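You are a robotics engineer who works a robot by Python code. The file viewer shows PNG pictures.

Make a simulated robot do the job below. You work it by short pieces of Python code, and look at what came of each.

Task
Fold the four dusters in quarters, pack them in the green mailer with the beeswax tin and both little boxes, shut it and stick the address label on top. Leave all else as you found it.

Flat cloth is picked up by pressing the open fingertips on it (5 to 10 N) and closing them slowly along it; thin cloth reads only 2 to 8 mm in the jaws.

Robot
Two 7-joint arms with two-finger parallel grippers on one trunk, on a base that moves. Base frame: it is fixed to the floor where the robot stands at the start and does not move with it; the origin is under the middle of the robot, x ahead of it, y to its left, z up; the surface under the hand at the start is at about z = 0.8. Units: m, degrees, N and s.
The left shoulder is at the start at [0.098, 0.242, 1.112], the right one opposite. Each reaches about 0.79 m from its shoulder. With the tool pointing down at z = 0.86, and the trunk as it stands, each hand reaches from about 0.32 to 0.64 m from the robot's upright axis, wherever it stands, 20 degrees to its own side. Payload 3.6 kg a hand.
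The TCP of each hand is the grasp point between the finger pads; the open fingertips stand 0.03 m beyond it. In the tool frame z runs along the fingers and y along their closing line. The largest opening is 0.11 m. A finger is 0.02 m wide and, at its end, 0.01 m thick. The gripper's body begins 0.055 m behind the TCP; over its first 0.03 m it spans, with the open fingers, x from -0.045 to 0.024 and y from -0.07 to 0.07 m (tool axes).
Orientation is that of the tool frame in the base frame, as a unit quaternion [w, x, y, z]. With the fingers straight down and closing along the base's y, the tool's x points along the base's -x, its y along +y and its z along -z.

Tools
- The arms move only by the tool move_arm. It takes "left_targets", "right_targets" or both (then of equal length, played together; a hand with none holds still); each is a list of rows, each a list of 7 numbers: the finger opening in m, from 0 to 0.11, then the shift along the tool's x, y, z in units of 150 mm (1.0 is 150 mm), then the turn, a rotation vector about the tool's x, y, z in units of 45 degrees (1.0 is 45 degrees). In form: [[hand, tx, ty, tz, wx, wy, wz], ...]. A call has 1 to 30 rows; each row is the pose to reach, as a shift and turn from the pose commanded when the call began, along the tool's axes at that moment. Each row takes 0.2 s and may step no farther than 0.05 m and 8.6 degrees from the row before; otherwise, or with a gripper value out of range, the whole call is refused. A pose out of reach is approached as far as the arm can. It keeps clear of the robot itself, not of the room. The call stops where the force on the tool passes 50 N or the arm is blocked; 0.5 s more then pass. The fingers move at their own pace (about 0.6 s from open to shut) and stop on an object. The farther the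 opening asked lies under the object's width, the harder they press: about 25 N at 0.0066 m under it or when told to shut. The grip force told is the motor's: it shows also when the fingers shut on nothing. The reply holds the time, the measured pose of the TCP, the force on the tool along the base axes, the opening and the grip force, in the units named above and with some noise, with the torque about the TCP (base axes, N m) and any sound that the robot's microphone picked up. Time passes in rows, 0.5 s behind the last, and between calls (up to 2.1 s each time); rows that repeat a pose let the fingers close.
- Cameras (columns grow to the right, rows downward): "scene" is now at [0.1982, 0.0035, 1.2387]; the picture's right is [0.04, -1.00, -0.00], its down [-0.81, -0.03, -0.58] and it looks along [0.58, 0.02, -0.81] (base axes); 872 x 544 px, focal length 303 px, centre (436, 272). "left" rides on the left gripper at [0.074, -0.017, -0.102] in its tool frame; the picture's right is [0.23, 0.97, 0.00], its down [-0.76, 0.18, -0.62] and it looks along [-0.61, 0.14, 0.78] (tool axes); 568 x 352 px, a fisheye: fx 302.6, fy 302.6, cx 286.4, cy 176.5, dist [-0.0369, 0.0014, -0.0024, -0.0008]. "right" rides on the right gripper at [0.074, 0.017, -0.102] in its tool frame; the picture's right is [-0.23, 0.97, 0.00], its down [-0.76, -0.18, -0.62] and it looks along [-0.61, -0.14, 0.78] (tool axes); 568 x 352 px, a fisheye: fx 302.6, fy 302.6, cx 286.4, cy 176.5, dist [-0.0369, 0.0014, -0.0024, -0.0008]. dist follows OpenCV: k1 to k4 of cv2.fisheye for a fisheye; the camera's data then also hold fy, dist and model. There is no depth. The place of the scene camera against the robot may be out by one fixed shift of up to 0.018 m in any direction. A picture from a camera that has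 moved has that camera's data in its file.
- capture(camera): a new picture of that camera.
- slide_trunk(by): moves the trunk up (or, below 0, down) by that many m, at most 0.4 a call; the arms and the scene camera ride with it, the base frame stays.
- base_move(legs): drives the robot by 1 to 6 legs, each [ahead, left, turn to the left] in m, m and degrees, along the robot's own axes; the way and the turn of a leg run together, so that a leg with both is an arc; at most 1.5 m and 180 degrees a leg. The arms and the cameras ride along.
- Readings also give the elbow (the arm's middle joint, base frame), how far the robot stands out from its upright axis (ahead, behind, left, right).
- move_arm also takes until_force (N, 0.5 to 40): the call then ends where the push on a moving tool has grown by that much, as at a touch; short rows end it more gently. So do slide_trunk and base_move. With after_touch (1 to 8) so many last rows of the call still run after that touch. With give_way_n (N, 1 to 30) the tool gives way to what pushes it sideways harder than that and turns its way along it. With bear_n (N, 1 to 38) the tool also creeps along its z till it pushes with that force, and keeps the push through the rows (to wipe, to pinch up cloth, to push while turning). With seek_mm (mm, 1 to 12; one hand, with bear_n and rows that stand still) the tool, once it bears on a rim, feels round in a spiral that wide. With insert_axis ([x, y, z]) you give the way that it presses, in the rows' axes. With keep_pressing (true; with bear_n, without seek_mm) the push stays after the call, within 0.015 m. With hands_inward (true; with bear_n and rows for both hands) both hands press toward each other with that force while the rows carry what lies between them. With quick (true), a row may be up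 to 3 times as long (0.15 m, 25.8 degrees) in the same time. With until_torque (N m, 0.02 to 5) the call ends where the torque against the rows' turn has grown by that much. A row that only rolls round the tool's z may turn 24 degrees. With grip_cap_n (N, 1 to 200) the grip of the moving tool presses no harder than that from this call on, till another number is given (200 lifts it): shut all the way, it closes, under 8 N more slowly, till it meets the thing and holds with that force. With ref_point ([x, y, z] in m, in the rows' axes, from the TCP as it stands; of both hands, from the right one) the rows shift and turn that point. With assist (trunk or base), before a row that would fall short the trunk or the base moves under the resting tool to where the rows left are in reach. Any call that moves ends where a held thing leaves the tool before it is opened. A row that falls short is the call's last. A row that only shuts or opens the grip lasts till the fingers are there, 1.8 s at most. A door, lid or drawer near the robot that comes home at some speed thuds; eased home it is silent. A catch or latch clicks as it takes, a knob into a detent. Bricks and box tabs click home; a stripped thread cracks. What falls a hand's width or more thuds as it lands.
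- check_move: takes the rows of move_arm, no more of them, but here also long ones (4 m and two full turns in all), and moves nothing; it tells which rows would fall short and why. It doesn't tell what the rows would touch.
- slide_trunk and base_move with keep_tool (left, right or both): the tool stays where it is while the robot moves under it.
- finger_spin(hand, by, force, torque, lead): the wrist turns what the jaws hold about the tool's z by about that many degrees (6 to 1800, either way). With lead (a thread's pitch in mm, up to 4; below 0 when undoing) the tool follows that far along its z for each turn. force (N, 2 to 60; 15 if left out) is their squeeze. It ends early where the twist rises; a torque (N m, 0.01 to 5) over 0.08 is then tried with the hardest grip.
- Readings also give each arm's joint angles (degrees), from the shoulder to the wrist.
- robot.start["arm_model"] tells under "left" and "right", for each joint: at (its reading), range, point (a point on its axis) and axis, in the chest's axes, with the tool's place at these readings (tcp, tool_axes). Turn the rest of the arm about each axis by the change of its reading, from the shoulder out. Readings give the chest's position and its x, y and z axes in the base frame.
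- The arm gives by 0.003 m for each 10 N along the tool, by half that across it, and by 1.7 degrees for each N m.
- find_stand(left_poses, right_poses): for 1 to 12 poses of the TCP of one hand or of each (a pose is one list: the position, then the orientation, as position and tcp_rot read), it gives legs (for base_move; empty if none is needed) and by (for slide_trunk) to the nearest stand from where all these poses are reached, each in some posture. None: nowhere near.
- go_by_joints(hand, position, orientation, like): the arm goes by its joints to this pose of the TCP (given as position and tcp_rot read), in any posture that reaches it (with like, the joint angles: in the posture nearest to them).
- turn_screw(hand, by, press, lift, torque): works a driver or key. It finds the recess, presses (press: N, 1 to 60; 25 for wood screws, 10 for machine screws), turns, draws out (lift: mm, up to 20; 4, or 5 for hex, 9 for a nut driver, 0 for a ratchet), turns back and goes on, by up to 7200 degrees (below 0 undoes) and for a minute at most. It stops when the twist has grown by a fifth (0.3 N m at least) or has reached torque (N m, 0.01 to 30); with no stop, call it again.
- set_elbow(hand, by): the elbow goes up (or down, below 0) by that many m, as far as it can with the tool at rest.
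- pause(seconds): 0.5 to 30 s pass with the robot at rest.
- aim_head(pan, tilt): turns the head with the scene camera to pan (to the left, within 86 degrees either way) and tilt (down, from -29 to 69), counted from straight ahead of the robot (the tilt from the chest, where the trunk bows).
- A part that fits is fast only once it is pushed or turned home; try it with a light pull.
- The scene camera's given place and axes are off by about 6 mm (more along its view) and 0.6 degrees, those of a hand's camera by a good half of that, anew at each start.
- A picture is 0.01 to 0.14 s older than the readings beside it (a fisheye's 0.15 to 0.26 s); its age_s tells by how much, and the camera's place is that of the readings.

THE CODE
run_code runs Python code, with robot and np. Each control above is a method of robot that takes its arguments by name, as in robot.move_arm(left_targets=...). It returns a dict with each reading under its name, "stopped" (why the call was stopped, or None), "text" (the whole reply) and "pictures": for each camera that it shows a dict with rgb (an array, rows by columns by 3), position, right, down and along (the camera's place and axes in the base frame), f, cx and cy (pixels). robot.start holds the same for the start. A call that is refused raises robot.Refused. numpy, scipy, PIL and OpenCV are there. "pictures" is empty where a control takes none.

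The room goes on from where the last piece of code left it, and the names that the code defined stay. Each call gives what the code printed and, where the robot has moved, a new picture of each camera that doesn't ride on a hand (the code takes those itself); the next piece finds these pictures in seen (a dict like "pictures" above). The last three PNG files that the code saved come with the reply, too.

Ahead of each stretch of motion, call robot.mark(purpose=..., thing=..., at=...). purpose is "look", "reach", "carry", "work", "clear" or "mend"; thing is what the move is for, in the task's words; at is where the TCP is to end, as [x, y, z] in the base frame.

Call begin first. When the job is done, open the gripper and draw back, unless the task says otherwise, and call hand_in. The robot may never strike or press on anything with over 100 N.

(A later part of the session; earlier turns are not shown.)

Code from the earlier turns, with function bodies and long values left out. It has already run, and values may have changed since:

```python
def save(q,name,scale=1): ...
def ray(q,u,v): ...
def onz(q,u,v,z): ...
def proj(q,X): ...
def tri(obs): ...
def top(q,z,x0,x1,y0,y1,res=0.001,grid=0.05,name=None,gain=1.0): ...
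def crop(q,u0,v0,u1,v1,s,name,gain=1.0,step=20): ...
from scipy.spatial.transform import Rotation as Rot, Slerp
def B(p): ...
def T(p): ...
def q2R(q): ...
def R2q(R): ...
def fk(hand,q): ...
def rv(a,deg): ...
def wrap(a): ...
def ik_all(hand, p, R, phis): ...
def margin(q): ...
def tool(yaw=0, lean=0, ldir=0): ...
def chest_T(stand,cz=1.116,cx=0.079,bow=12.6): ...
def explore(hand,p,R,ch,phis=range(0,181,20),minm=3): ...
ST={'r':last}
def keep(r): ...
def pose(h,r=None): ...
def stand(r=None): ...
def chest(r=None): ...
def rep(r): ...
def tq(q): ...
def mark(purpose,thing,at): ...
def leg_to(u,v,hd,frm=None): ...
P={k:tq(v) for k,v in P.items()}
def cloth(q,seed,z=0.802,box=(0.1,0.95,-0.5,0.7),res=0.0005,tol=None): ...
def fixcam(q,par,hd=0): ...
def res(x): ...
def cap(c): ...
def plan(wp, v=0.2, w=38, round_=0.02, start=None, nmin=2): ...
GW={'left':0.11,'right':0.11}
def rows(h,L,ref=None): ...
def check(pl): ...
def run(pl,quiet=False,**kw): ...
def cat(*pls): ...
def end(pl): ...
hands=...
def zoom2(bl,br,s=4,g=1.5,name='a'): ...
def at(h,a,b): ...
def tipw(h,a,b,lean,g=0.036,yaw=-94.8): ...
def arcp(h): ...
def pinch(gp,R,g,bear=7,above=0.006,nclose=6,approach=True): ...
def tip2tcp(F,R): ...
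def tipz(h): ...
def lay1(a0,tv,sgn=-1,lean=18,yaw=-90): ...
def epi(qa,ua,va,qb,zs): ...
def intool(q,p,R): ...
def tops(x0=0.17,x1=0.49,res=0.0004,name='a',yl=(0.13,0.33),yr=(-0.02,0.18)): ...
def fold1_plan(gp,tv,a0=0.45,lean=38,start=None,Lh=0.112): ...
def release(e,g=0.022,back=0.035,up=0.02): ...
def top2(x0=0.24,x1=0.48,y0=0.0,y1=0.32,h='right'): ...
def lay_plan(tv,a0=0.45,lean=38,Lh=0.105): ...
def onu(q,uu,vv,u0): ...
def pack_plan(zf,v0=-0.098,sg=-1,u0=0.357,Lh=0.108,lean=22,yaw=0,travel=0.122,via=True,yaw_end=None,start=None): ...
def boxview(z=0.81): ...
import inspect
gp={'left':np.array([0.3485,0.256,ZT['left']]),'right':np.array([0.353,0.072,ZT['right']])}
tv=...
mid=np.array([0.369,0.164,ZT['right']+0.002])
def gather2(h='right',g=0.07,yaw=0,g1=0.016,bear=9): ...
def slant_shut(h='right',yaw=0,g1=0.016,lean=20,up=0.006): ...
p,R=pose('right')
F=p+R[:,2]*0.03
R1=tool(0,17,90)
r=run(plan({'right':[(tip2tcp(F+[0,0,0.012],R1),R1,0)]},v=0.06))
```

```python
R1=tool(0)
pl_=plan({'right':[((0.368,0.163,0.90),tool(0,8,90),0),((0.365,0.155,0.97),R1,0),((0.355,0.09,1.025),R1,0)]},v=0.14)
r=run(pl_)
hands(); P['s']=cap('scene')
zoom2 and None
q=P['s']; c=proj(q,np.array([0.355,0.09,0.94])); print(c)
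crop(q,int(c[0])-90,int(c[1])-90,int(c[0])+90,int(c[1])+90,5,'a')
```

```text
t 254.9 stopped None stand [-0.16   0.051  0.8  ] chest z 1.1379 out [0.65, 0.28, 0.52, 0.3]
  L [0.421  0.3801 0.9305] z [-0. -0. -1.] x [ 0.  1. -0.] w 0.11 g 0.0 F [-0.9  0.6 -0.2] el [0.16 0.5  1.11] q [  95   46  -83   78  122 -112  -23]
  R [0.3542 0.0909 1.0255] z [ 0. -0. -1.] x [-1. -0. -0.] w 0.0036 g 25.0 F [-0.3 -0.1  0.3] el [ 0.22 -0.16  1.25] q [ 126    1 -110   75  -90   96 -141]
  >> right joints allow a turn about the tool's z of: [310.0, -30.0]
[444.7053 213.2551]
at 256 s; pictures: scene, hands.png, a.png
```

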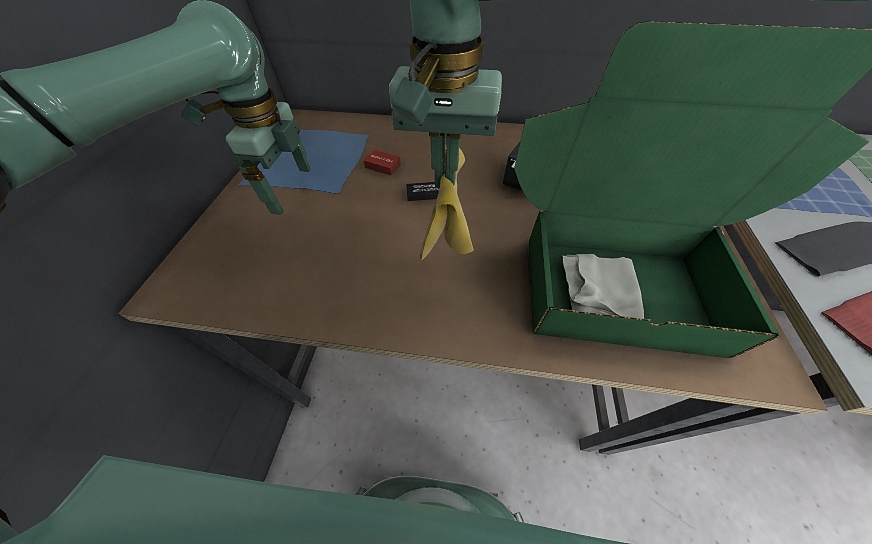

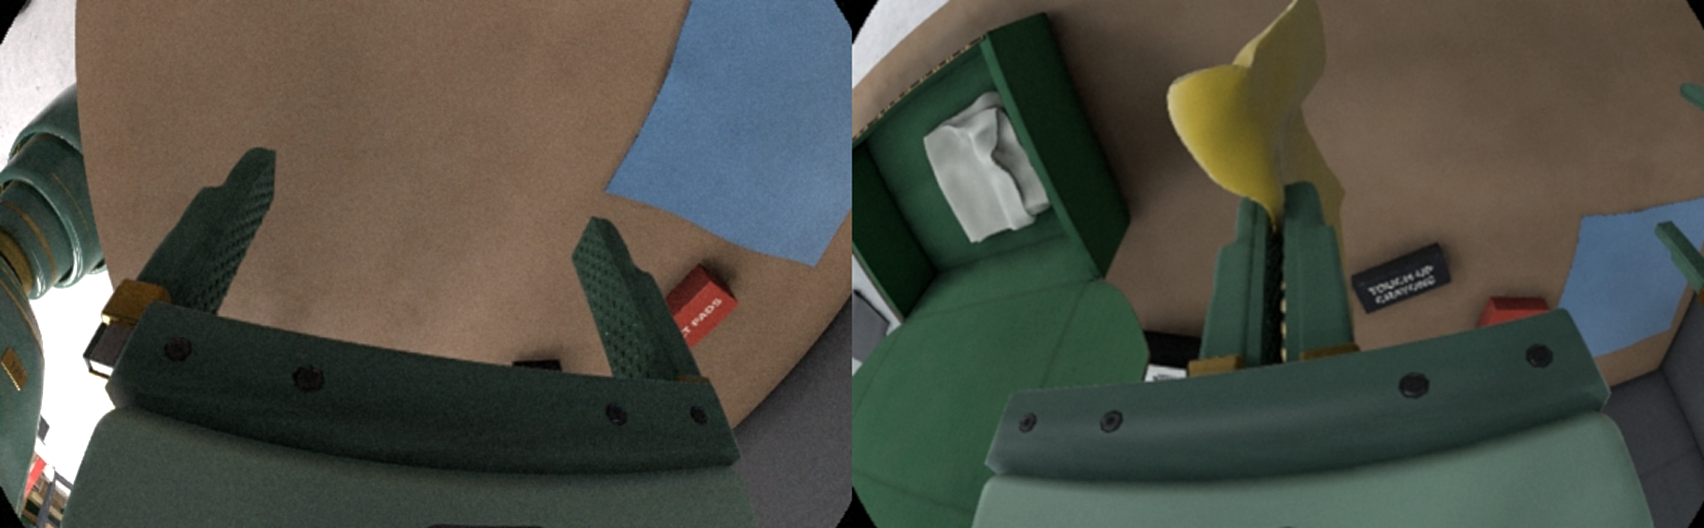

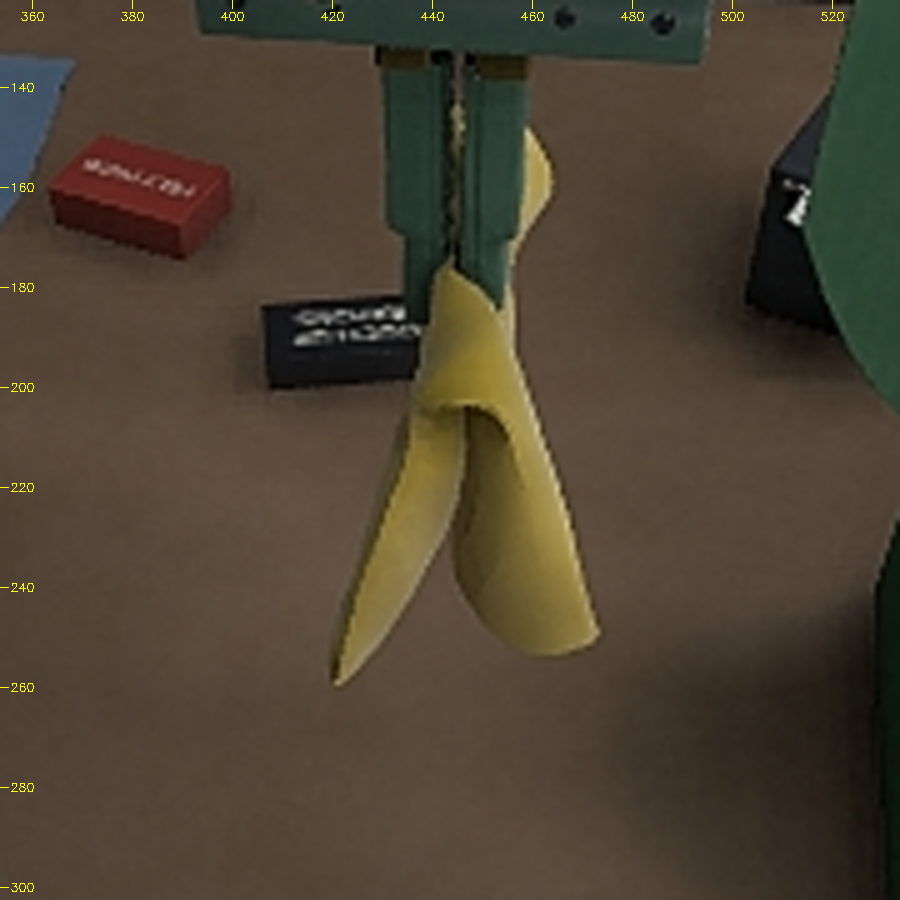

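```python
pl_=pack_plan(0.813,v0=-0.098,u0=0.355,Lh=0.106,lean=26,yaw_end=-7)
e=end(pl_)
rl=release(e,g=0.02,back=0.04,up=0.012)
if check(cat(pl_,rl)):
    mark('carry','yellow duster',e['right'][0])
    r=run(pl_)
hands(); P['s']=cap('scene'); boxview(0.82)
```

```text
check: 23 rows every row is in reach
t 260.0 stopped None stand [-0.16   0.051  0.8  ] chest z 1.138 out [0.65, 0.28, 0.52, 0.57]
  L [0.4209 0.38   0.9308] z [-0.  0. -1.] x [0. 1. 0.] w 0.11 g 0.1 F [-1.1  0.7 -0.2] el [0.16 0.5  1.11] q [  95   46  -83   78  122 -112  -23]
  R [ 0.3556 -0.2342  0.8524] z [-0.    0.44 -0.9 ] x [-0.99  0.11  0.05] w 0.0034 g 25.1 F [-0.1 -0.2 -0.1] el [ 0.12 -0.44  1.13] q [ 102   60 -112   93  -83   66 -169]
  >> right joints allow a turn about the tool's z of: [350.0, 0.0]
at 260 s; pictures: scene, hands.png, a.png
```

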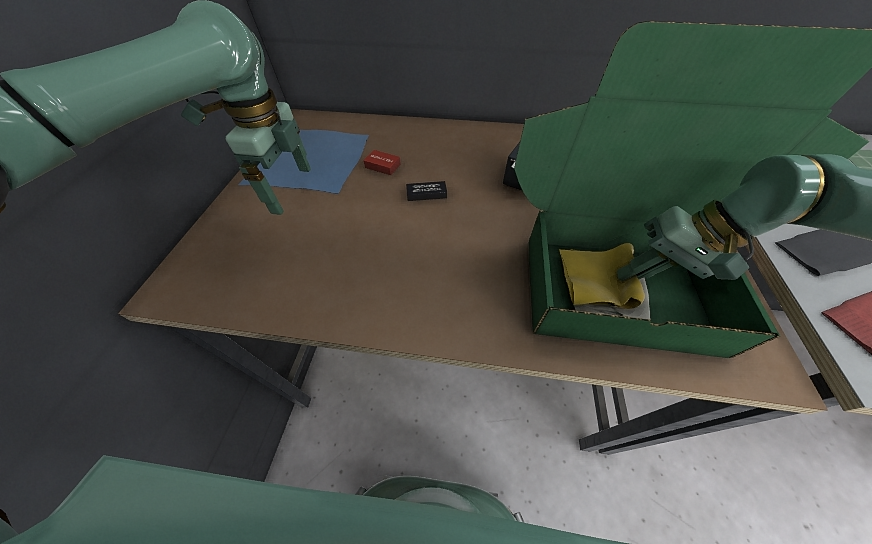

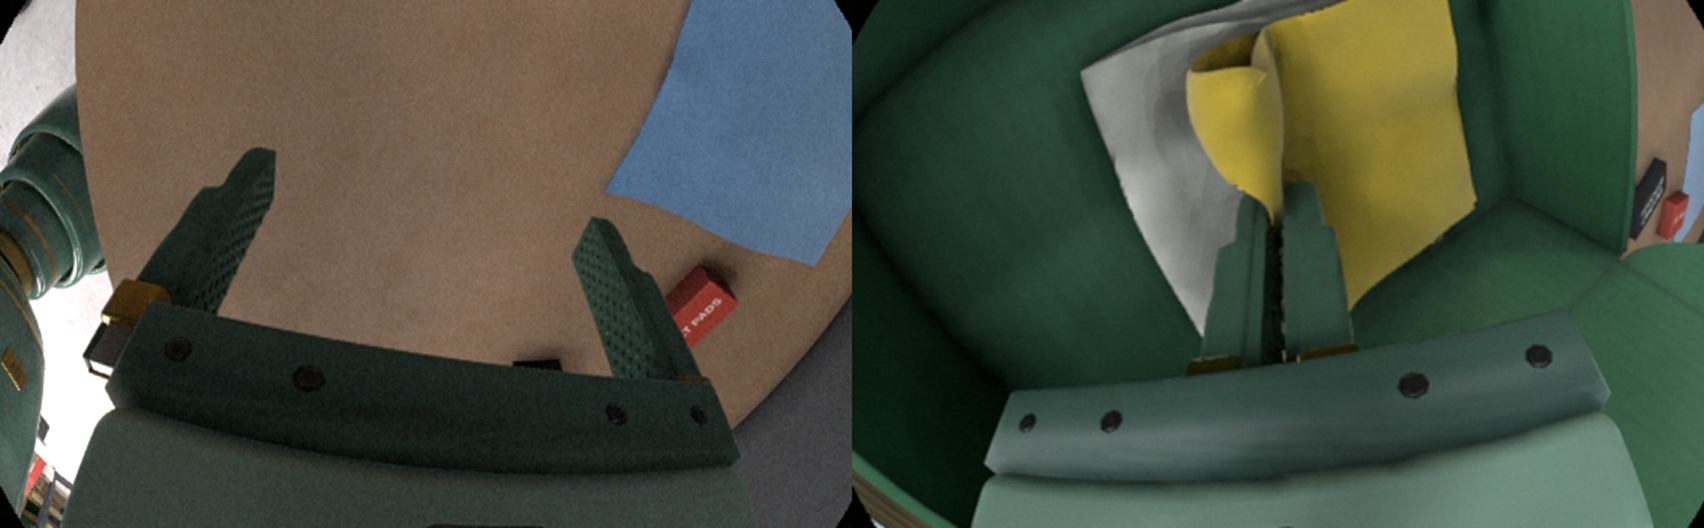

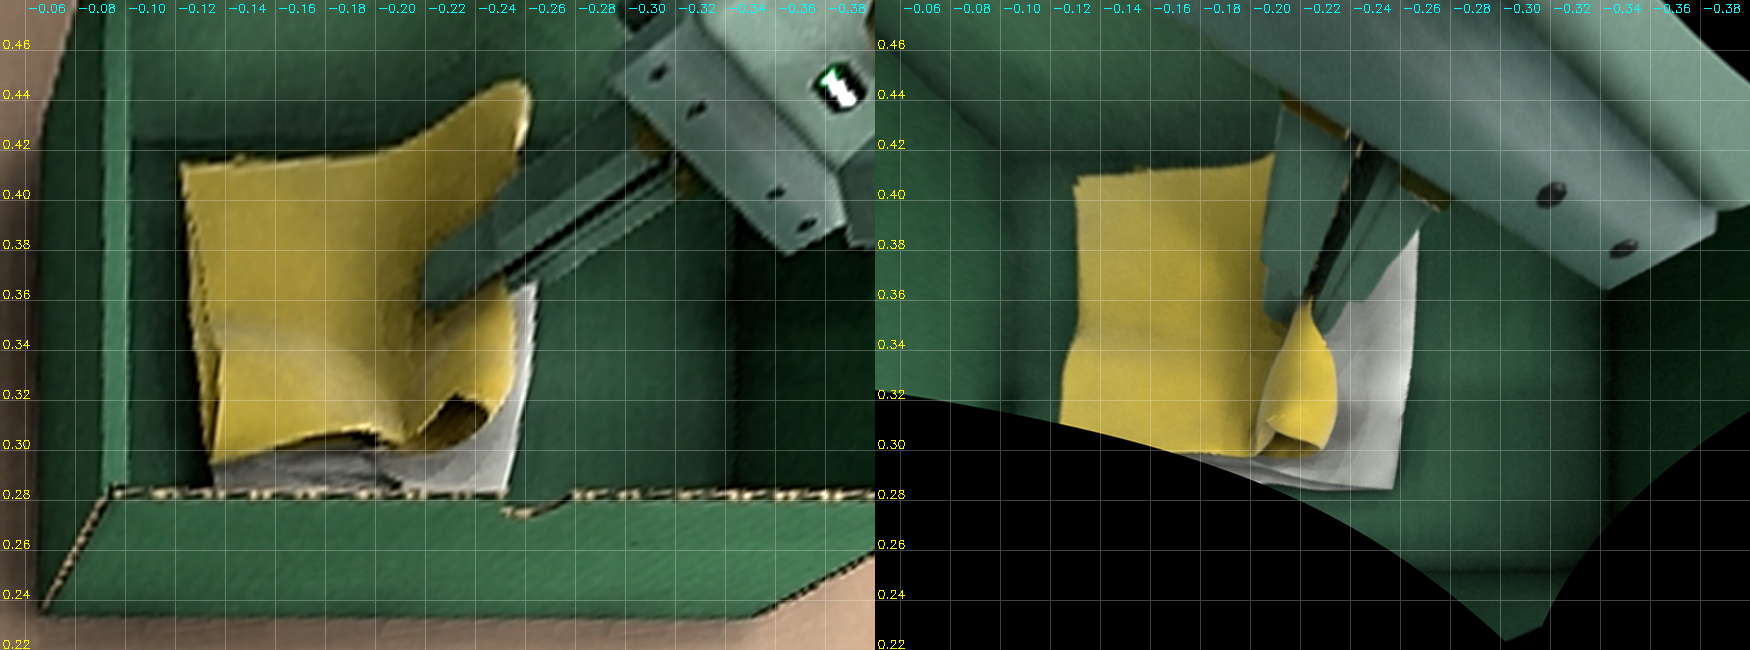

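```python
pl1=rl
pl2=plan({'right':[((0.345,-0.235,0.96),tool(-15,12,90),0.04),((0.33,-0.17,1.0),tool(-35),0.06)]},v=0.2,start=end(pl1))
pl_=cat(pl1,pl2)
if check(pl_):
    mark('clear','yellow duster',(0.33,-0.17,1.0))
    r=run(pl_)
hands(); P['s']=cap('scene'); boxview(0.825)
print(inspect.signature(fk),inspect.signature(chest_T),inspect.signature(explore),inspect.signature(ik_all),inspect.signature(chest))
print(robot.start['arm_model']['left'])
```

```text
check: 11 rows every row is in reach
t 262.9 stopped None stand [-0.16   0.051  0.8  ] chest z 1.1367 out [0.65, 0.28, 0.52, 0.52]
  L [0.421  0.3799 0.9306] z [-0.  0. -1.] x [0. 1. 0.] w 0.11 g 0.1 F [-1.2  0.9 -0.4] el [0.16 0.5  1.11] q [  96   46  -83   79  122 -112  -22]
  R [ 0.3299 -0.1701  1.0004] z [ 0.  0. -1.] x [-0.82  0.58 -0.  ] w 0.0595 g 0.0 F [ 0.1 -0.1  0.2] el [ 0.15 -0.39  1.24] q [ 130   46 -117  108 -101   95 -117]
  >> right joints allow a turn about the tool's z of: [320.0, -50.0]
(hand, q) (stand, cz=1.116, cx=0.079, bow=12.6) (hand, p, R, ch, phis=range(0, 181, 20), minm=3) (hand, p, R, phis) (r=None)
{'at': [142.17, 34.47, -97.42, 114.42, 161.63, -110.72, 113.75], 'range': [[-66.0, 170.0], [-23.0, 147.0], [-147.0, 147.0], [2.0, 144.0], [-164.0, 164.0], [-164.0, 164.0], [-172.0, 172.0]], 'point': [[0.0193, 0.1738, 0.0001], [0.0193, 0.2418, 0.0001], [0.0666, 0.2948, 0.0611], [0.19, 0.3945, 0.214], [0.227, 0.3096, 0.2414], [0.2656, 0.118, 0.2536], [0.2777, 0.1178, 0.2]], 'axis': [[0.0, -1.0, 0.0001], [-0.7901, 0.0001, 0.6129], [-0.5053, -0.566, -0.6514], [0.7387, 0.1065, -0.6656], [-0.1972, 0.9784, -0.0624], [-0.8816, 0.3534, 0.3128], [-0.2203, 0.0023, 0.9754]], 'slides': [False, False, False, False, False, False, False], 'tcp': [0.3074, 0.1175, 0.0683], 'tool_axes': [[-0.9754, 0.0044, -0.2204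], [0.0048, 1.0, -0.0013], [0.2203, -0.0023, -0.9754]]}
at 263 s; pictures: scene, hands.png, a.png
```

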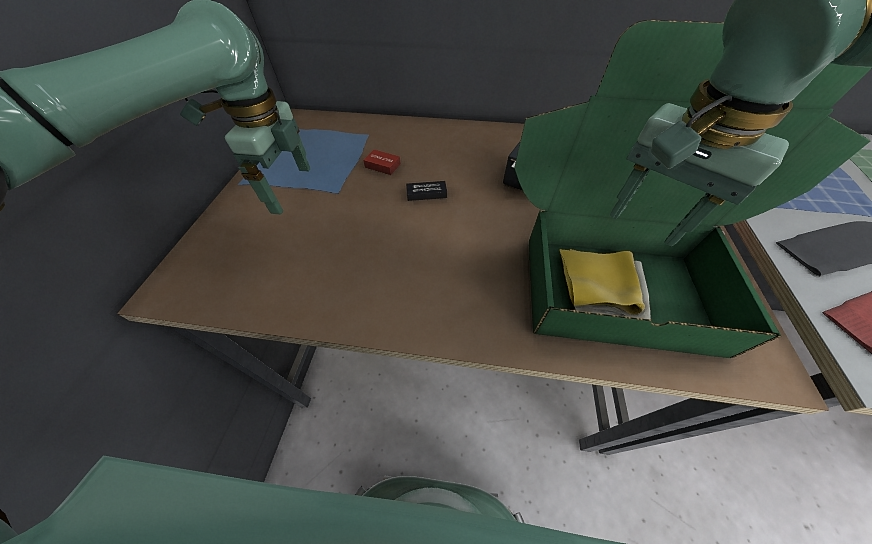

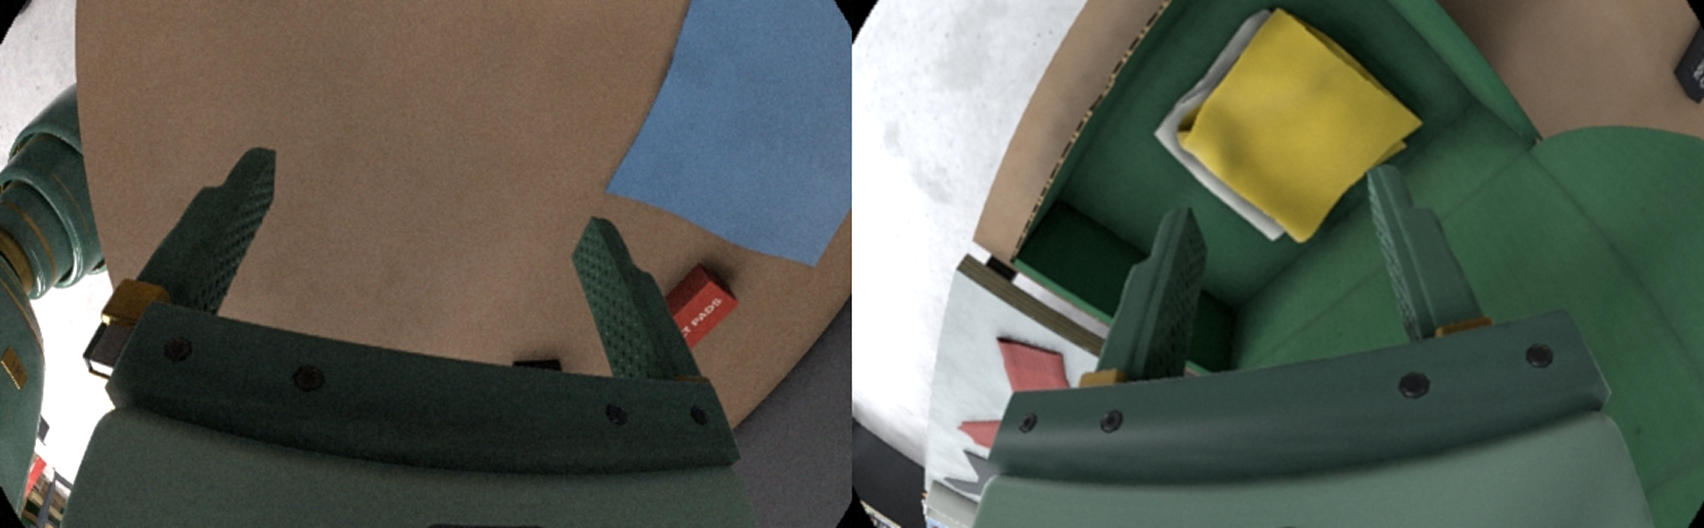

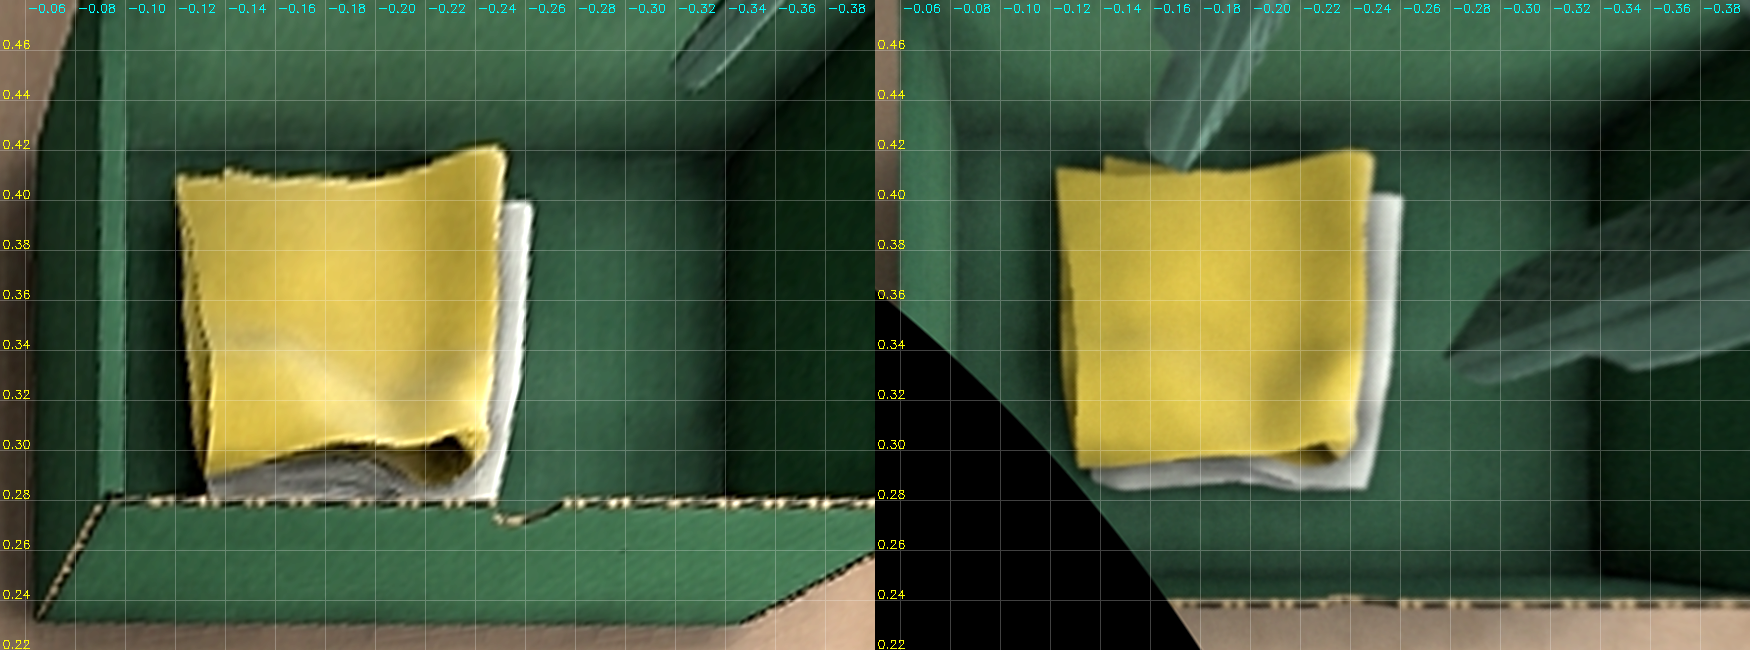

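```python
o=fk('left',np.array([96,46,-83,79,122,-112,-22.]))
print(type(o),[np.shape(x) for x in o]); print(o)
print(chest())
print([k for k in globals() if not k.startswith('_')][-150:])
```

```text
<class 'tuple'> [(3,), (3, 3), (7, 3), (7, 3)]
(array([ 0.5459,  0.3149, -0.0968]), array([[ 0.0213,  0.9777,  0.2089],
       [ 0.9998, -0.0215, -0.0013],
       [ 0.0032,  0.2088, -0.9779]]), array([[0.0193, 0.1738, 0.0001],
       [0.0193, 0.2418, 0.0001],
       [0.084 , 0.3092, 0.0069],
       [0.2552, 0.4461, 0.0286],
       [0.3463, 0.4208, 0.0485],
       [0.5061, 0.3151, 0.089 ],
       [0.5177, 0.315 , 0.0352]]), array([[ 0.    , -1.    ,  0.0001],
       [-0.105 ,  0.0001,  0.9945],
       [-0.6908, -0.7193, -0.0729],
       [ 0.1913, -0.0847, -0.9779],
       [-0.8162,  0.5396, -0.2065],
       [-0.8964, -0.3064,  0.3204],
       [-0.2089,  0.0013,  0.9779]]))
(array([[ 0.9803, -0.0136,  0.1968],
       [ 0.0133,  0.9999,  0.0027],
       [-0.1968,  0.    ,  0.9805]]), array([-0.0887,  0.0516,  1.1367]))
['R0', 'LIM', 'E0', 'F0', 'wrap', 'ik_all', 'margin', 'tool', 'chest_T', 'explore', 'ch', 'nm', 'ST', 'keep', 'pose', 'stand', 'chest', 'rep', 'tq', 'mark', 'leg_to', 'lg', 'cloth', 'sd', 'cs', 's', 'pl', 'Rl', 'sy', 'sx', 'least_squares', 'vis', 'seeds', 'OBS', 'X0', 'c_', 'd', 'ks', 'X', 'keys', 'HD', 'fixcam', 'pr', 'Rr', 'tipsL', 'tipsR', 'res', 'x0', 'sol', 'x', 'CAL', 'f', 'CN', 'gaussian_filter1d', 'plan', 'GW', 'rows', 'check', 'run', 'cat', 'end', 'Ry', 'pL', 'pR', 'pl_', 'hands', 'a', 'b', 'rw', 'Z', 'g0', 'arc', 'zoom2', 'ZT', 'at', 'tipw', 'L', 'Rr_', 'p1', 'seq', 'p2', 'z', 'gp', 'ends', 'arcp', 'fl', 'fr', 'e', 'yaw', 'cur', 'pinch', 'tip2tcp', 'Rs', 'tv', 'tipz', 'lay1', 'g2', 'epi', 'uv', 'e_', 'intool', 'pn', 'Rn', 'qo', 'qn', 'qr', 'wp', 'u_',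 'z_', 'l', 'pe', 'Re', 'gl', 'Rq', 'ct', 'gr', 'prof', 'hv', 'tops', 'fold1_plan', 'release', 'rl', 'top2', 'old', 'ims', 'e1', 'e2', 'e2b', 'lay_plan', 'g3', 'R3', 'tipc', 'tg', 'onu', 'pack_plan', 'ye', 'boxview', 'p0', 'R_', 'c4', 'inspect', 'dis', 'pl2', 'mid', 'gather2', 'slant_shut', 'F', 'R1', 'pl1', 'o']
at 263 s; pictures: none, as the robot has not moved
```

```python
def sim(hand,q0,L,ch=None,W=None,sub=3):
    Rc,pc=chest() if ch is None else ch
    q=np.array(q0,float); out=[]
    W=np.ones(7) if W is None else np.array(W,float)
    lim=np.array(robot.start['arm_model'][hand]['range'])
    for p,R,_ in L:
        pt=Rc.T@(p-pc); Rt=Rc.T@R
        for it in range(12):
            pp,RR,pts,ax=fk(hand,q)
            e=np.concatenate([pt-pp,Rot.from_matrix(Rt@RR.T).as_rotvec()])
            J=np.concatenate([np.cross(ax,pp-pts).T,ax.T],0)
            Wi=np.diag(1/W)
            dq=Wi@J.T@np.linalg.solve(J@Wi@J.T+1e-5*np.eye(6),e)
            m=np.abs(dq).max(); 
            if m>0.05: dq*=0.05/m
            q+=np.degrees(dq)
            if np.linalg.norm(e)<1e-5: break
        pp,RR,pts,ax=fk(hand,q)
        out.append((q.copy(),Rc@pts[3]+pc,np.linalg.norm(pt-pp),Rc@pts[5]+pc))
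    return out
st={'right':(np.array([0.3542,0.0909,1.0255]),tool(0),0)}
pk=pack_plan(0.813,v0=-0.098,u0=0.355,Lh=0.106,lean=26,yaw_end=-7,start=st)
o=sim('right',[126,1,-110,75,-90,96,-141],pk['right']); print(np.round(o[-1][0]),np.round(o[-1][1],2),' real [102 60 -112 93 -83 66 -169] [0.12 -0.44 1.13]')
st={h:(gp[h],tool(-90),0) for h in gp}
f1=fold1_plan(gp,tv,start=st); f1=cat(f1,release(end(f1)))
o=sim('left',[85,41,-89,98,107,-100,-2],f1['left']); print(np.round(o[-1][0]),np.round(o[-1][1],2),' real [78 56 -88 139 63 -101 26] [0.11 0.54 1.06]')
o=sim('right',[100,4,-110,77,-111,83,-41],f1['right']); print(np.round(o[-1][0]),np.round(o[-1][1],2),' real [115 0 -120 116 -154 92 10] [0.24 -0.16 1.19]')
```

```text
[ 104.   60. -114.   94.  -82.   65. -169.] [ 0.12 -0.44  1.13]  real [102 60 -112 93 -83 66 -169] [0.12 -0.44 1.13]
[  80.   56.  -89.  139.   63. -101.   27.] [0.11 0.54 1.06]  real [78 56 -88 139 63 -101 26] [0.11 0.54 1.06]
[ 114.    1. -120.  116. -154.   93.    9.] [ 0.24 -0.16  1.19]  real [115 0 -120 116 -154 92 10] [0.24 -0.16 1.19]
at 263 s; pictures: none, as the robot has not moved
```

```python
def qnow(h): return np.array(ST[h+'_joint angles'] if isinstance(ST,dict) and h+'_joint angles' in ST else ST['r'][h+'_joint angles'],float)
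print(qnow('left'))
def show(h,pl,q0=None,ch=None,every=3):
    o=sim(h,qnow(h) if q0 is None else q0,pl[h],ch)
    lim=np.array(robot.start['arm_model'][h]['range'])
    for i in sorted(set(list(range(0,len(o),every))+[len(o)-1])):
        q,el,er,wr=o[i]; m=np.minimum(q-lim[:,0],lim[:,1]-q)
        print(i,np.round(pl[h][i][0],3),'el',np.round(el,2),'wr',np.round(wr,2),'q',np.round(q).astype(int),'err',round(er,4),'margin',int(m.min()),'j',m.argmin()+1)
    return o
cs,pts=cloth(P['s'],(0.66,0.42)); print(cs)
for yaw in [0,-180]:
    R1=tool(yaw,30,0); R2=tool(yaw,15,0); R3=tool(yaw,5,0); zt=tipz('left')+0.003
    a=plan({'left':[(tip2tcp((0.54,0.465,zt+0.04),R1),R1,0.11),(tip2tcp((0.553,0.468,zt+0.006),R1),R1,0.11)]},v=0.18)
    b=plan({'left':[(tip2tcp((0.39,0.465,zt),R2),R2,0.11),(tip2tcp((0.25,0.41,zt),R3),R3,0.11)]},v=0.12,start=end(a))
    print(yaw); show('left',cat(a,b))
```

```text
[  95.6   46.5  -83.    78.6  122.4 -112.5  -22.5]
{'nr': array([0.5355, 0.356 ]), 'nl': array([0.5405, 0.526 ]), 'fl': array([0.7865, 0.551 ]), 'fr': array([0.7825, 0.352 ])}
0
0 [0.424 0.382 0.929] el [0.16 0.5  1.11] wr [0.42 0.38 1.12] q [  95   47  -83   78  122 -111  -22] err 0.0 margin 42 j 5
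3 [0.448 0.402 0.915] el [0.15 0.51 1.1 ] wr [0.42 0.42 1.1 ] q [ 92  48 -81  74 115 -99 -12] err 0.0 margin 48 j 5
6 [0.473 0.423 0.901] el [0.14 0.52 1.09] wr [0.42 0.44 1.08] q [ 90  50 -80  71 108 -86  -1] err 0.0 margin 55 j 5
9 [0.498 0.443 0.886] el [0.14 0.52 1.08] wr [0.42 0.46 1.06] q [ 87  50 -80  68 100 -74  15] err 0.0 margin 63 j 5
12 [0.524 0.463 0.868] el [0.15 0.51 1.07] wr [0.43 0.46 1.03] q [ 85  48 -80  64  90 -64  33] err 0.0 margin 61 j 4
15 [0.531 0.468 0.837] el [0.16 0.5  1.06] wr [0.44 0.47 1.  ] q [ 82  45 -80  57  90 -60  30] err 0.0 margin 55 j 4
18 [0.465 0.467 0.836] el [0.12 0.54 1.07] wr [0.39 0.47 1.01] q [ 82  55 -83  76  91 -67  42] err 0.0 margin 64 j 3
21 [0.399 0.464 0.834] el [0.08 0.56 1.08] wr [0.34 0.46 1.02] q [ 82  64 -85  90  94 -74  50] err 0.0 margin 54 j 4
24 [0.335 0.446 0.834] el [0.05 0.58 1.09] wr [0.3  0.45 1.02] q [ 82  70 -87 104  96 -80  59] err 0.0 margin 40 j 4
27 [0.273 0.421 0.835] el [0.03 0.59 1.1 ] wr [0.25 0.42 1.02] q [ 82  75 -89 117  97 -85  69] err 0.0 margin 27 j 4
29 [0.247 0.41  0.835] el [0.02 0.59 1.1 ] wr [0.23 0.41 1.02] q [ 82  77 -90 122  97 -87  73] err 0.0 margin 22 j 4
-180
0 [0.424 0.382 0.929] el [0.16 0.5  1.11] wr [0.42 0.38 1.12] q [  95   46  -83   78  121 -112  -25] err 0.0 margin 42 j 5
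3 [0.448 0.402 0.915] el [0.16 0.5  1.1 ] wr [0.42 0.39 1.1 ] q [  91   46  -79   77  109 -107  -50] err 0.0 margin 55 j 5
6 [0.473 0.423 0.901] el [0.15 0.5  1.08] wr [0.42 0.4  1.08] q [ 87  47 -75  75  96 -97 -78] err 0.0 margin 66 j 6
9 [0.498 0.443 0.886] el [0.15 0.51 1.07] wr [0.42 0.43 1.06] q [  83   47  -72   72   88  -84 -108] err 0.0 margin 64 j 7
12 [0.524 0.463 0.868] el [0.14 0.51 1.06] wr [0.43 0.46 1.03] q [  79   47  -69   64   85  -69 -142] err 0.0 margin 29 j 7
15 [0.531 0.468 0.837] el [0.15 0.49 1.04] wr [0.44 0.47 1.  ] q [  77   44  -69   57   85  -64 -150] err 0.0 margin 22 j 7
18 [0.465 0.467 0.836] el [0.11 0.53 1.05] wr [0.39 0.47 1.01] q [  75   54  -71   76   88  -73 -138] err 0.0 margin 33 j 7
21 [0.399 0.464 0.834] el [0.08 0.56 1.06] wr [0.34 0.46 1.02] q [  74   63  -73   90   93  -79 -130] err 0.0 margin 41 j 7
24 [0.335 0.446 0.834] el [0.05 0.58 1.07] wr [0.3  0.45 1.02] q [  73   70  -75  104   95  -84 -121] err 0.0 margin 40 j 4
27 [0.273 0.421 0.835] el [0.02 0.59 1.08] wr [0.25 0.42 1.02] q [  72   75  -77  117   97  -88 -111] err 0.0 margin 27 j 4
29 [0.247 0.41  0.835] el [0.01 0.59 1.09] wr [0.23 0.41 1.02] q [  71   76  -78  122   97  -90 -107] err 0.0 margin 22 j 4
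at 263 s; pictures: none, as the robot has not moved
```

```python
def swivel(hand,q0,p,R,dz,ch=None):
    # move in the null space until the elbow has changed height by dz
    Rc,pc=chest() if ch is None else ch
    q=sim(hand,q0,[(p,R,0)],ch)[0][0]; z0=(Rc@fk(hand,q)[2][3]+pc)[2]
    for it in range(400):
        pp,RR,pts,ax=fk(hand,q); J=np.concatenate([np.cross(ax,pp-pts).T,ax.T],0)
        n=np.linalg.svd(J)[2][-1]
        z=(Rc@pts[3]+pc)[2]; z2=(Rc@fk(hand,q+n*0.5)[2][3]+pc)[2]
        if (z-z0-dz)*np.sign(dz)>=0: break
        q=sim(hand,q+n*0.7*np.sign((z2-z)*dz),[(p,R,0)],ch)[0][0]
    return q
R1=tool(0,28,0); R2=tool(0,14,0); R3=tool(0,4,0); zt=tipz('left')+0.003
hv=tip2tcp((0.548,0.470,zt+0.025),R1)
a=plan({'left':[(hv,R1,0.11)]},v=0.18)
qa=sim('left',qnow('left'),a['left'])[-1][0]
for dz in [-0.07,0.12]:
    qs=swivel('left',qa,hv,R1,dz); print('dz',dz,np.round(qs))
    a2=plan({'left':[(tip2tcp((0.555,0.472,zt+0.003),R1),R1,0.11)]},v=0.1,start=end(a))
    b=plan({'left':[(tip2tcp((0.39,0.468,zt),R2),R2,0.11),(tip2tcp((0.25,0.42,zt),R3),R3,0.11)]},v=0.12,start=end(a2))
    c=plan({'left':[((0.27,0.40,0.86),tool(-15),0.11),((0.345,0.33,0.86),tool(-85),0.11),((0.35,0.322,0.835),tool(-90),0.11),((0.35,0.06,0.835),tool(-90),0.11),((0.35,0.06,0.87),tool(-90),0.11),((0.35,0.256,0.87),tool(-90),0.04),(gp['left'],tool(-90),0.04)]},v=0.12,start=end(b))
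    d={'left':f1['left']}
    show('left',cat(a2,b,c,d),q0=qs,every=6)
    # joint-linear path
    Rc,pc=chest()
    print([np.round(Rc@fk('left',qnow('left')+(qs-qnow('left'))*s)[0]+pc,3).tolist() for s in np.linspace(0,1,6)])
```

```text
dz -0.07 [ 66.  34. -32.  56.  69. -84.  27.]
0 [0.535 0.47  0.852] el [0.16 0.46 1.  ] wr [0.45 0.47 1.02] q [ 66  34 -33  54  69 -83  26] err 0.0 margin 52 j 4
6 [0.468 0.47  0.834] el [0.11 0.49 0.98] wr [0.4  0.47 1.01] q [ 56  42 -32  73  77 -94  38] err 0.0 margin 65 j 2
12 [0.337 0.452 0.834] el [0.03 0.55 1.  ] wr [0.3  0.45 1.02] q [  42   59  -32  102   94 -107   60] err 0.0 margin 41 j 4
18 [0.251 0.417 0.839] el [0.   0.58 1.02] wr [0.24 0.42 1.03] q [  36   68  -34  120  102 -110   72] err 0.0 margin 24 j 4
24 [0.304 0.368 0.86 ] el [0.07 0.53 0.99] wr [0.3  0.37 1.05] q [  51   52  -40  110  113 -132   42] err 0.0 margin 31 j 6
30 [0.348 0.318 0.843] el [0.11 0.47 0.95] wr [0.35 0.32 1.03] q [  53   37  -38   99  109 -141    3] err 0.0 margin 22 j 6
36 [0.35  0.181 0.835] el [0.16 0.38 0.94] wr [0.35 0.18 1.02] q [  59   20  -50   94  105 -142   17] err 0.0 margin 21 j 6
42 [0.35  0.065 0.856] el [0.19 0.29 0.96] wr [0.35 0.06 1.05] q [  66    4  -56   83  104 -143   26] err 0.0 margin 21 j 6
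48 [0.35  0.192 0.87 ] el [0.17 0.4  0.97] wr [0.35 0.19 1.06] q [  64   23  -52   97  115 -146   23] err 0.0 margin 18 j 6
54 [0.349 0.256 0.841] el [0.14 0.43 0.94] wr [0.35 0.26 1.03] q [  55   29  -43   99  109 -145   12] err 0.0 margin 19 j 6
60 [0.422 0.256 0.967] el [0.19 0.42 1.01] wr [0.38 0.26 1.15] q [  72   26  -41   93  113 -150   13] err 0.0 margin 14 j 6
66 [0.341 0.256 0.885] el [0.08 0.44 0.9 ] wr [0.25 0.26 1.05] q [  40   30  -32  124   74 -132    0] err 0.0 margin 19 j 4
72 [0.301 0.256 0.857] el [0.02 0.46 0.88] wr [0.18 0.26 1.01] q [  27   35  -34  134   52 -116   -5] err 0.0 margin 10 j 4
73 [0.291 0.256 0.891] el [0.03 0.45 0.88] wr [0.17 0.26 1.04] q [  29   33  -31  139   62 -129    1] err 0.0 margin 5 j 4
[[0.421, 0.38, 0.931], [0.459, 0.38, 0.93], [0.491, 0.389, 0.925], [0.516, 0.408, 0.913], [0.531, 0.436, 0.89], [0.534, 0.47, 0.856]]
dz 0.12 [ 118.   17. -185.   56.  209.  -28.  -29.]
0 [0.535 0.47  0.852] el [0.22 0.39 1.18] wr [0.45 0.47 1.02] q [ 116   17 -185   54  209  -29  -29] err 0.0 margin -45 j 5
6 [0.468 0.47  0.834] el [0.21 0.4  1.22] wr [0.4  0.47 1.01] q [ 124   19 -187   73  207  -22  -34] err 0.0 margin -42 j 5
12 [0.337 0.452 0.834] el [0.18 0.4  1.28] wr [0.3  0.45 1.02] q [ 137   18 -192  102  203  -14  -39] err 0.0 margin -45 j 3
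18 [0.251 0.417 0.839] el [0.17 0.38 1.31] wr [0.24 0.42 1.03] q [ 142   15 -194  120  201   -8  -41] err 0.0 margin -46 j 3
24 [0.304 0.368 0.86 ] el [0.18 0.34 1.31] wr [0.3  0.37 1.05] q [ 142    7 -187  110  188  -23  -54] err 0.0 margin -40 j 3
30 [0.348 0.318 0.843] el [0.2  0.33 1.28] wr [0.35 0.32 1.03] q [ 135    6 -177   99  174  -29  -74] err 0.0 margin -30 j 3
36 [0.35  0.181 0.835] el [0.2  0.23 1.27] wr [0.35 0.18 1.02] q [ 133  -11 -170   94  181  -31  -62] err 0.0 margin -22 j 3
42 [0.35  0.065 0.856] el [0.18 0.16 1.26] wr [0.35 0.06 1.05] q [ 134  -24 -164   83  189  -42  -49] err 0.0 margin -24 j 5
48 [0.35  0.192 0.87 ] el [0.19 0.24 1.3 ] wr [0.35 0.19 1.06] q [ 138   -9 -169   97  182  -34  -62] err 0.0 margin -21 j 3
54 [0.349 0.256 0.841] el [0.2  0.29 1.28] wr [0.35 0.26 1.03] q [ 135   -2 -174   99  177  -29  -69] err 0.0 margin -26 j 3
60 [0.422 0.256 0.967] el [0.16 0.29 1.34] wr [0.38 0.26 1.15] q [ 148   -1 -173   93  179  -38  -68] err 0.0 margin -25 j 3
66 [0.341 0.256 0.885] el [0.17 0.23 1.33] wr [0.25 0.26 1.05] q [ 146  -12 -179  124  167   23  -78] err 0.0 margin -31 j 3
72 [0.301 0.256 0.857] el [0.18 0.19 1.29] wr [0.18 0.26 1.01] q [ 139  -19 -181  134  165   52  -84] err 0.0 margin -33 j 3
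73 [0.291 0.256 0.891] el [0.16 0.2  1.32] wr [0.17 0.26 1.04] q [ 147  -19 -179  139  165   49  -83] err 0.0 margin -31 j 3
[[0.421, 0.38, 0.931], [0.392, 0.311, 0.871], [0.384, 0.283, 0.83], [0.41, 0.301, 0.801], [0.466, 0.368, 0.8], [0.534, 0.47, 0.856]]
at 263 s; pictures: none, as the robot has not moved
```

```python
Rd=tool(-141,36,39); zc=tipz('left')+0.001+0.01*np.sin(np.radians(36))
F0_=np.array([0.594,0.424,zc])
a=plan({'left':[(tip2tcp(F0_+[-0.015,-0.005,0.035],Rd),Rd,0.11),(tip2tcp(F0_+[0,0,0.005],Rd),Rd,0.11)]},v=0.18)
b=plan({'left':[(tip2tcp(F0_+[du,dv,0.005],Rd),Rd,0.11) for du,dv in [(-0.155,-0.003),(-0.275,-0.115),(-0.308,-0.311)]]},v=0.11,round_=0.03,start=end(a))
show('left',cat(a,b)); check(cat(a,b))
top(P['s'],0.8,0.48,0.82,0.05,0.62,res=0.0005,grid=0.02,name='a',gain=1.4)
top(P['s'],0.826,0.48,0.82,0.05,0.62,res=0.0005,grid=0.02,name='b',gain=1.4)
```

```text
0 [0.427 0.381 0.928] el [0.16 0.5  1.11] wr [0.42 0.38 1.12] q [  95   45  -83   77  121 -112  -25] err 0.0 margin 43 j 5
3 [0.476 0.391 0.907] el [0.18 0.47 1.1 ] wr [0.45 0.35 1.09] q [  92   38  -82   69  103 -107  -45] err 0.0 margin 56 j 6
6 [0.527 0.4   0.885] el [0.2  0.44 1.08] wr [0.47 0.34 1.05] q [ 90  33 -83  60  83 -94 -68] err 0.0 margin 55 j 2
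9 [0.575 0.411 0.847] el [0.21 0.4  1.06] wr [0.49 0.34 1.  ] q [ 87  25 -86  44  69 -73 -90] err 0.0 margin 41 j 4
12 [0.554 0.412 0.838] el [0.2  0.43 1.06] wr [0.47 0.34 0.99] q [ 85  30 -87  54  68 -76 -84] err 0.0 margin 52 j 4
15 [0.49  0.411 0.838] el [0.16 0.49 1.06] wr [0.4  0.34 0.99] q [ 84  43 -89  79  67 -85 -69] err 0.0 margin 58 j 3
18 [0.43  0.403 0.838] el [0.13 0.52 1.06] wr [0.34 0.33 0.99] q [ 83  51 -90  97  67 -93 -58] err 0.0 margin 46 j 4
21 [0.38  0.368 0.838] el [0.13 0.52 1.06] wr [0.29 0.3  0.99] q [  82   52  -92  110   69 -103  -44] err 0.0 margin 34 j 4
24 [0.335 0.324 0.838] el [0.14 0.51 1.05] wr [0.25 0.25 0.99] q [  81   49  -94  120   73 -115  -29] err 0.0 margin 24 j 4
27 [0.303 0.273 0.838] el [0.16 0.48 1.04] wr [0.22 0.2  0.99] q [  81   42  -97  124   81 -128  -13] err 0.0 margin 20 j 4
30 [0.291 0.211 0.838] el [0.2  0.43 1.04] wr [0.2  0.14 0.99] q [  83   30 -100  121   91 -136    2] err 0.0 margin 22 j 4
33 [0.28  0.149 0.838] el [0.22 0.36 1.04] wr [0.19 0.08 0.99] q [  86   17 -102  115   99 -140   12] err 0.0 margin 23 j 6
36 [0.272 0.102 0.838] el [0.23 0.31 1.05] wr [0.19 0.03 0.99] q [  87    8 -103  110  104 -141   16] err 0.0 margin 22 j 6
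check: 37 rows every row is in reach
at 263 s; pictures: scene, a.png, b.png
```

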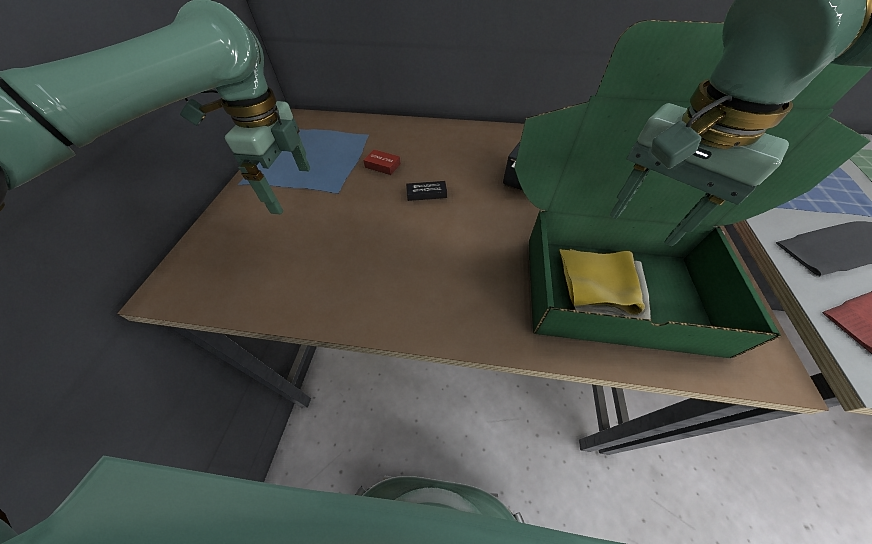

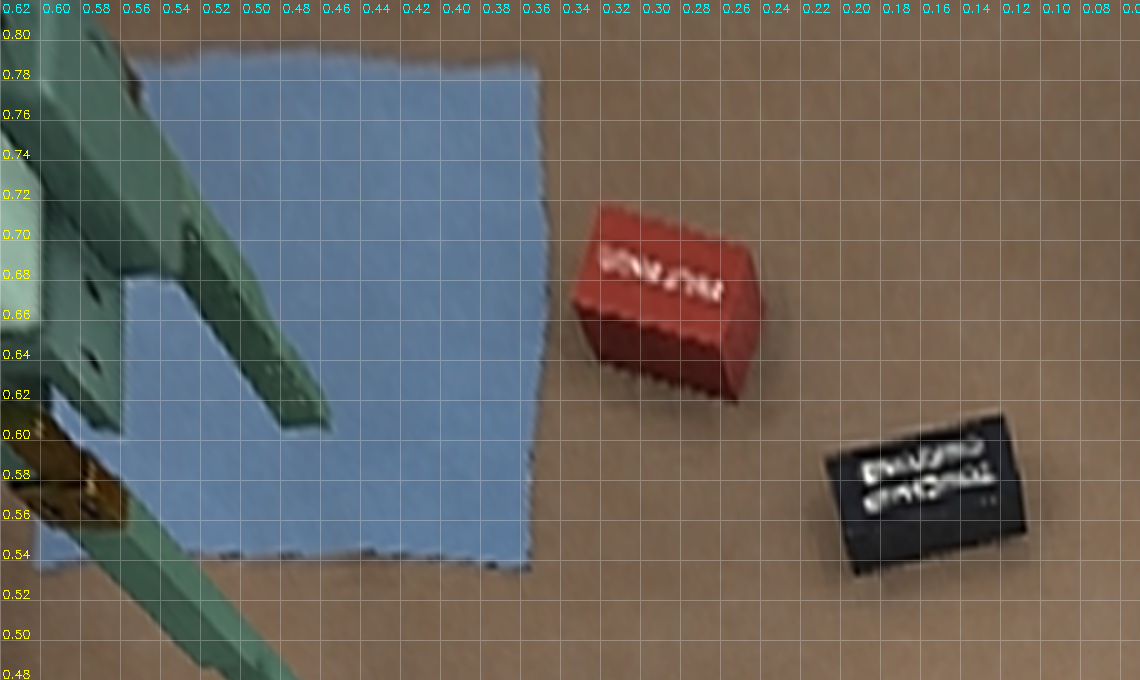

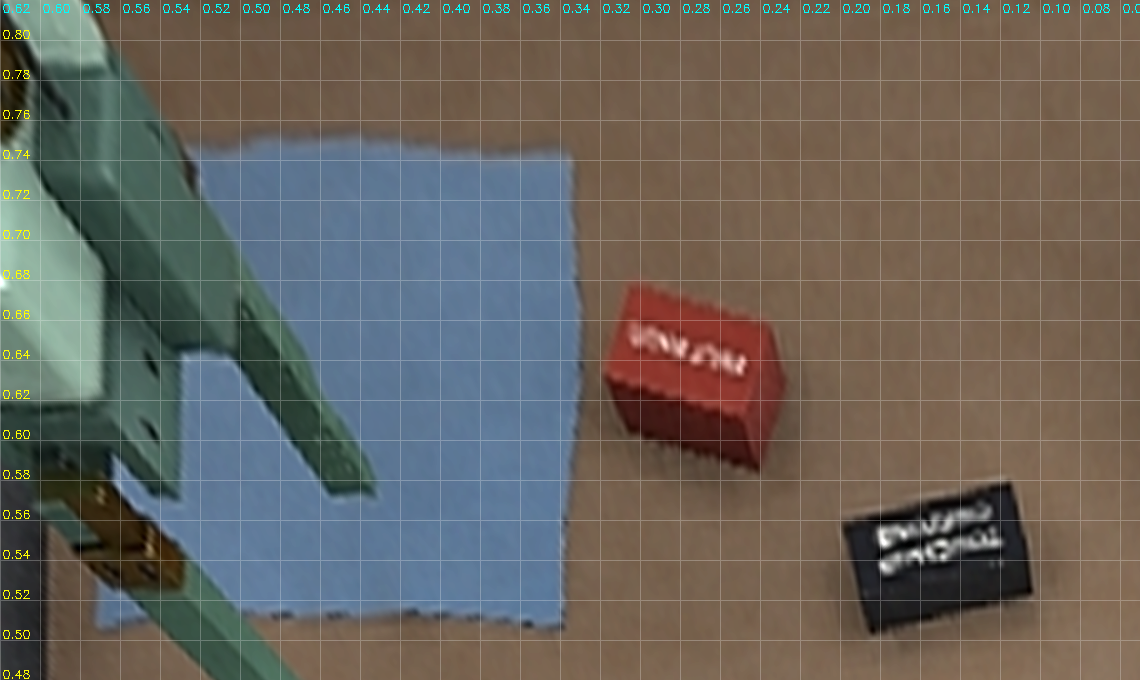

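```python
F0_=np.array([0.604,0.426,zc])
a=plan({'left':[(tip2tcp(F0_+[-0.02,-0.005,0.035],Rd),Rd,0.11),(tip2tcp(F0_+[0,0,0.006],Rd),Rd,0.11)]},v=0.18)
if check(a):
    mark('reach','blue duster',end(a)['left'][0]); r=run(a)
hands(); top(P['left'],0.802,0.46,0.74,0.28,0.58,res=0.0004,grid=0.02,name='a',gain=1.4)
```

```text
check: 11 rows every row is in reach
t 265.6 stopped None stand [-0.16   0.051  0.8  ] chest z 1.1367 out [0.82, 0.28, 0.42, 0.52]
  L [0.5908 0.4154 0.8392] z [ 0.46  0.37 -0.81] x [0.63 0.51 0.59] w 0.11 g 0.1 F [-1.3  1.4 -1.1] el [0.22 0.37 1.06] q [  86   18  -83   29   68  -67 -100]
  R [ 0.3301 -0.1701  1.0006] z [ 0.  0. -1.] x [-0.82  0.58 -0.  ] w 0.0595 g 0.0 F [-0.2 -0.6  0.2] el [ 0.15 -0.39  1.24] q [ 130   46 -117  108 -101   95 -117]
  >> left joints allow a turn about the tool's z of: [70.0, -270.0]
at 266 s; pictures: scene, hands.png, a.png
```

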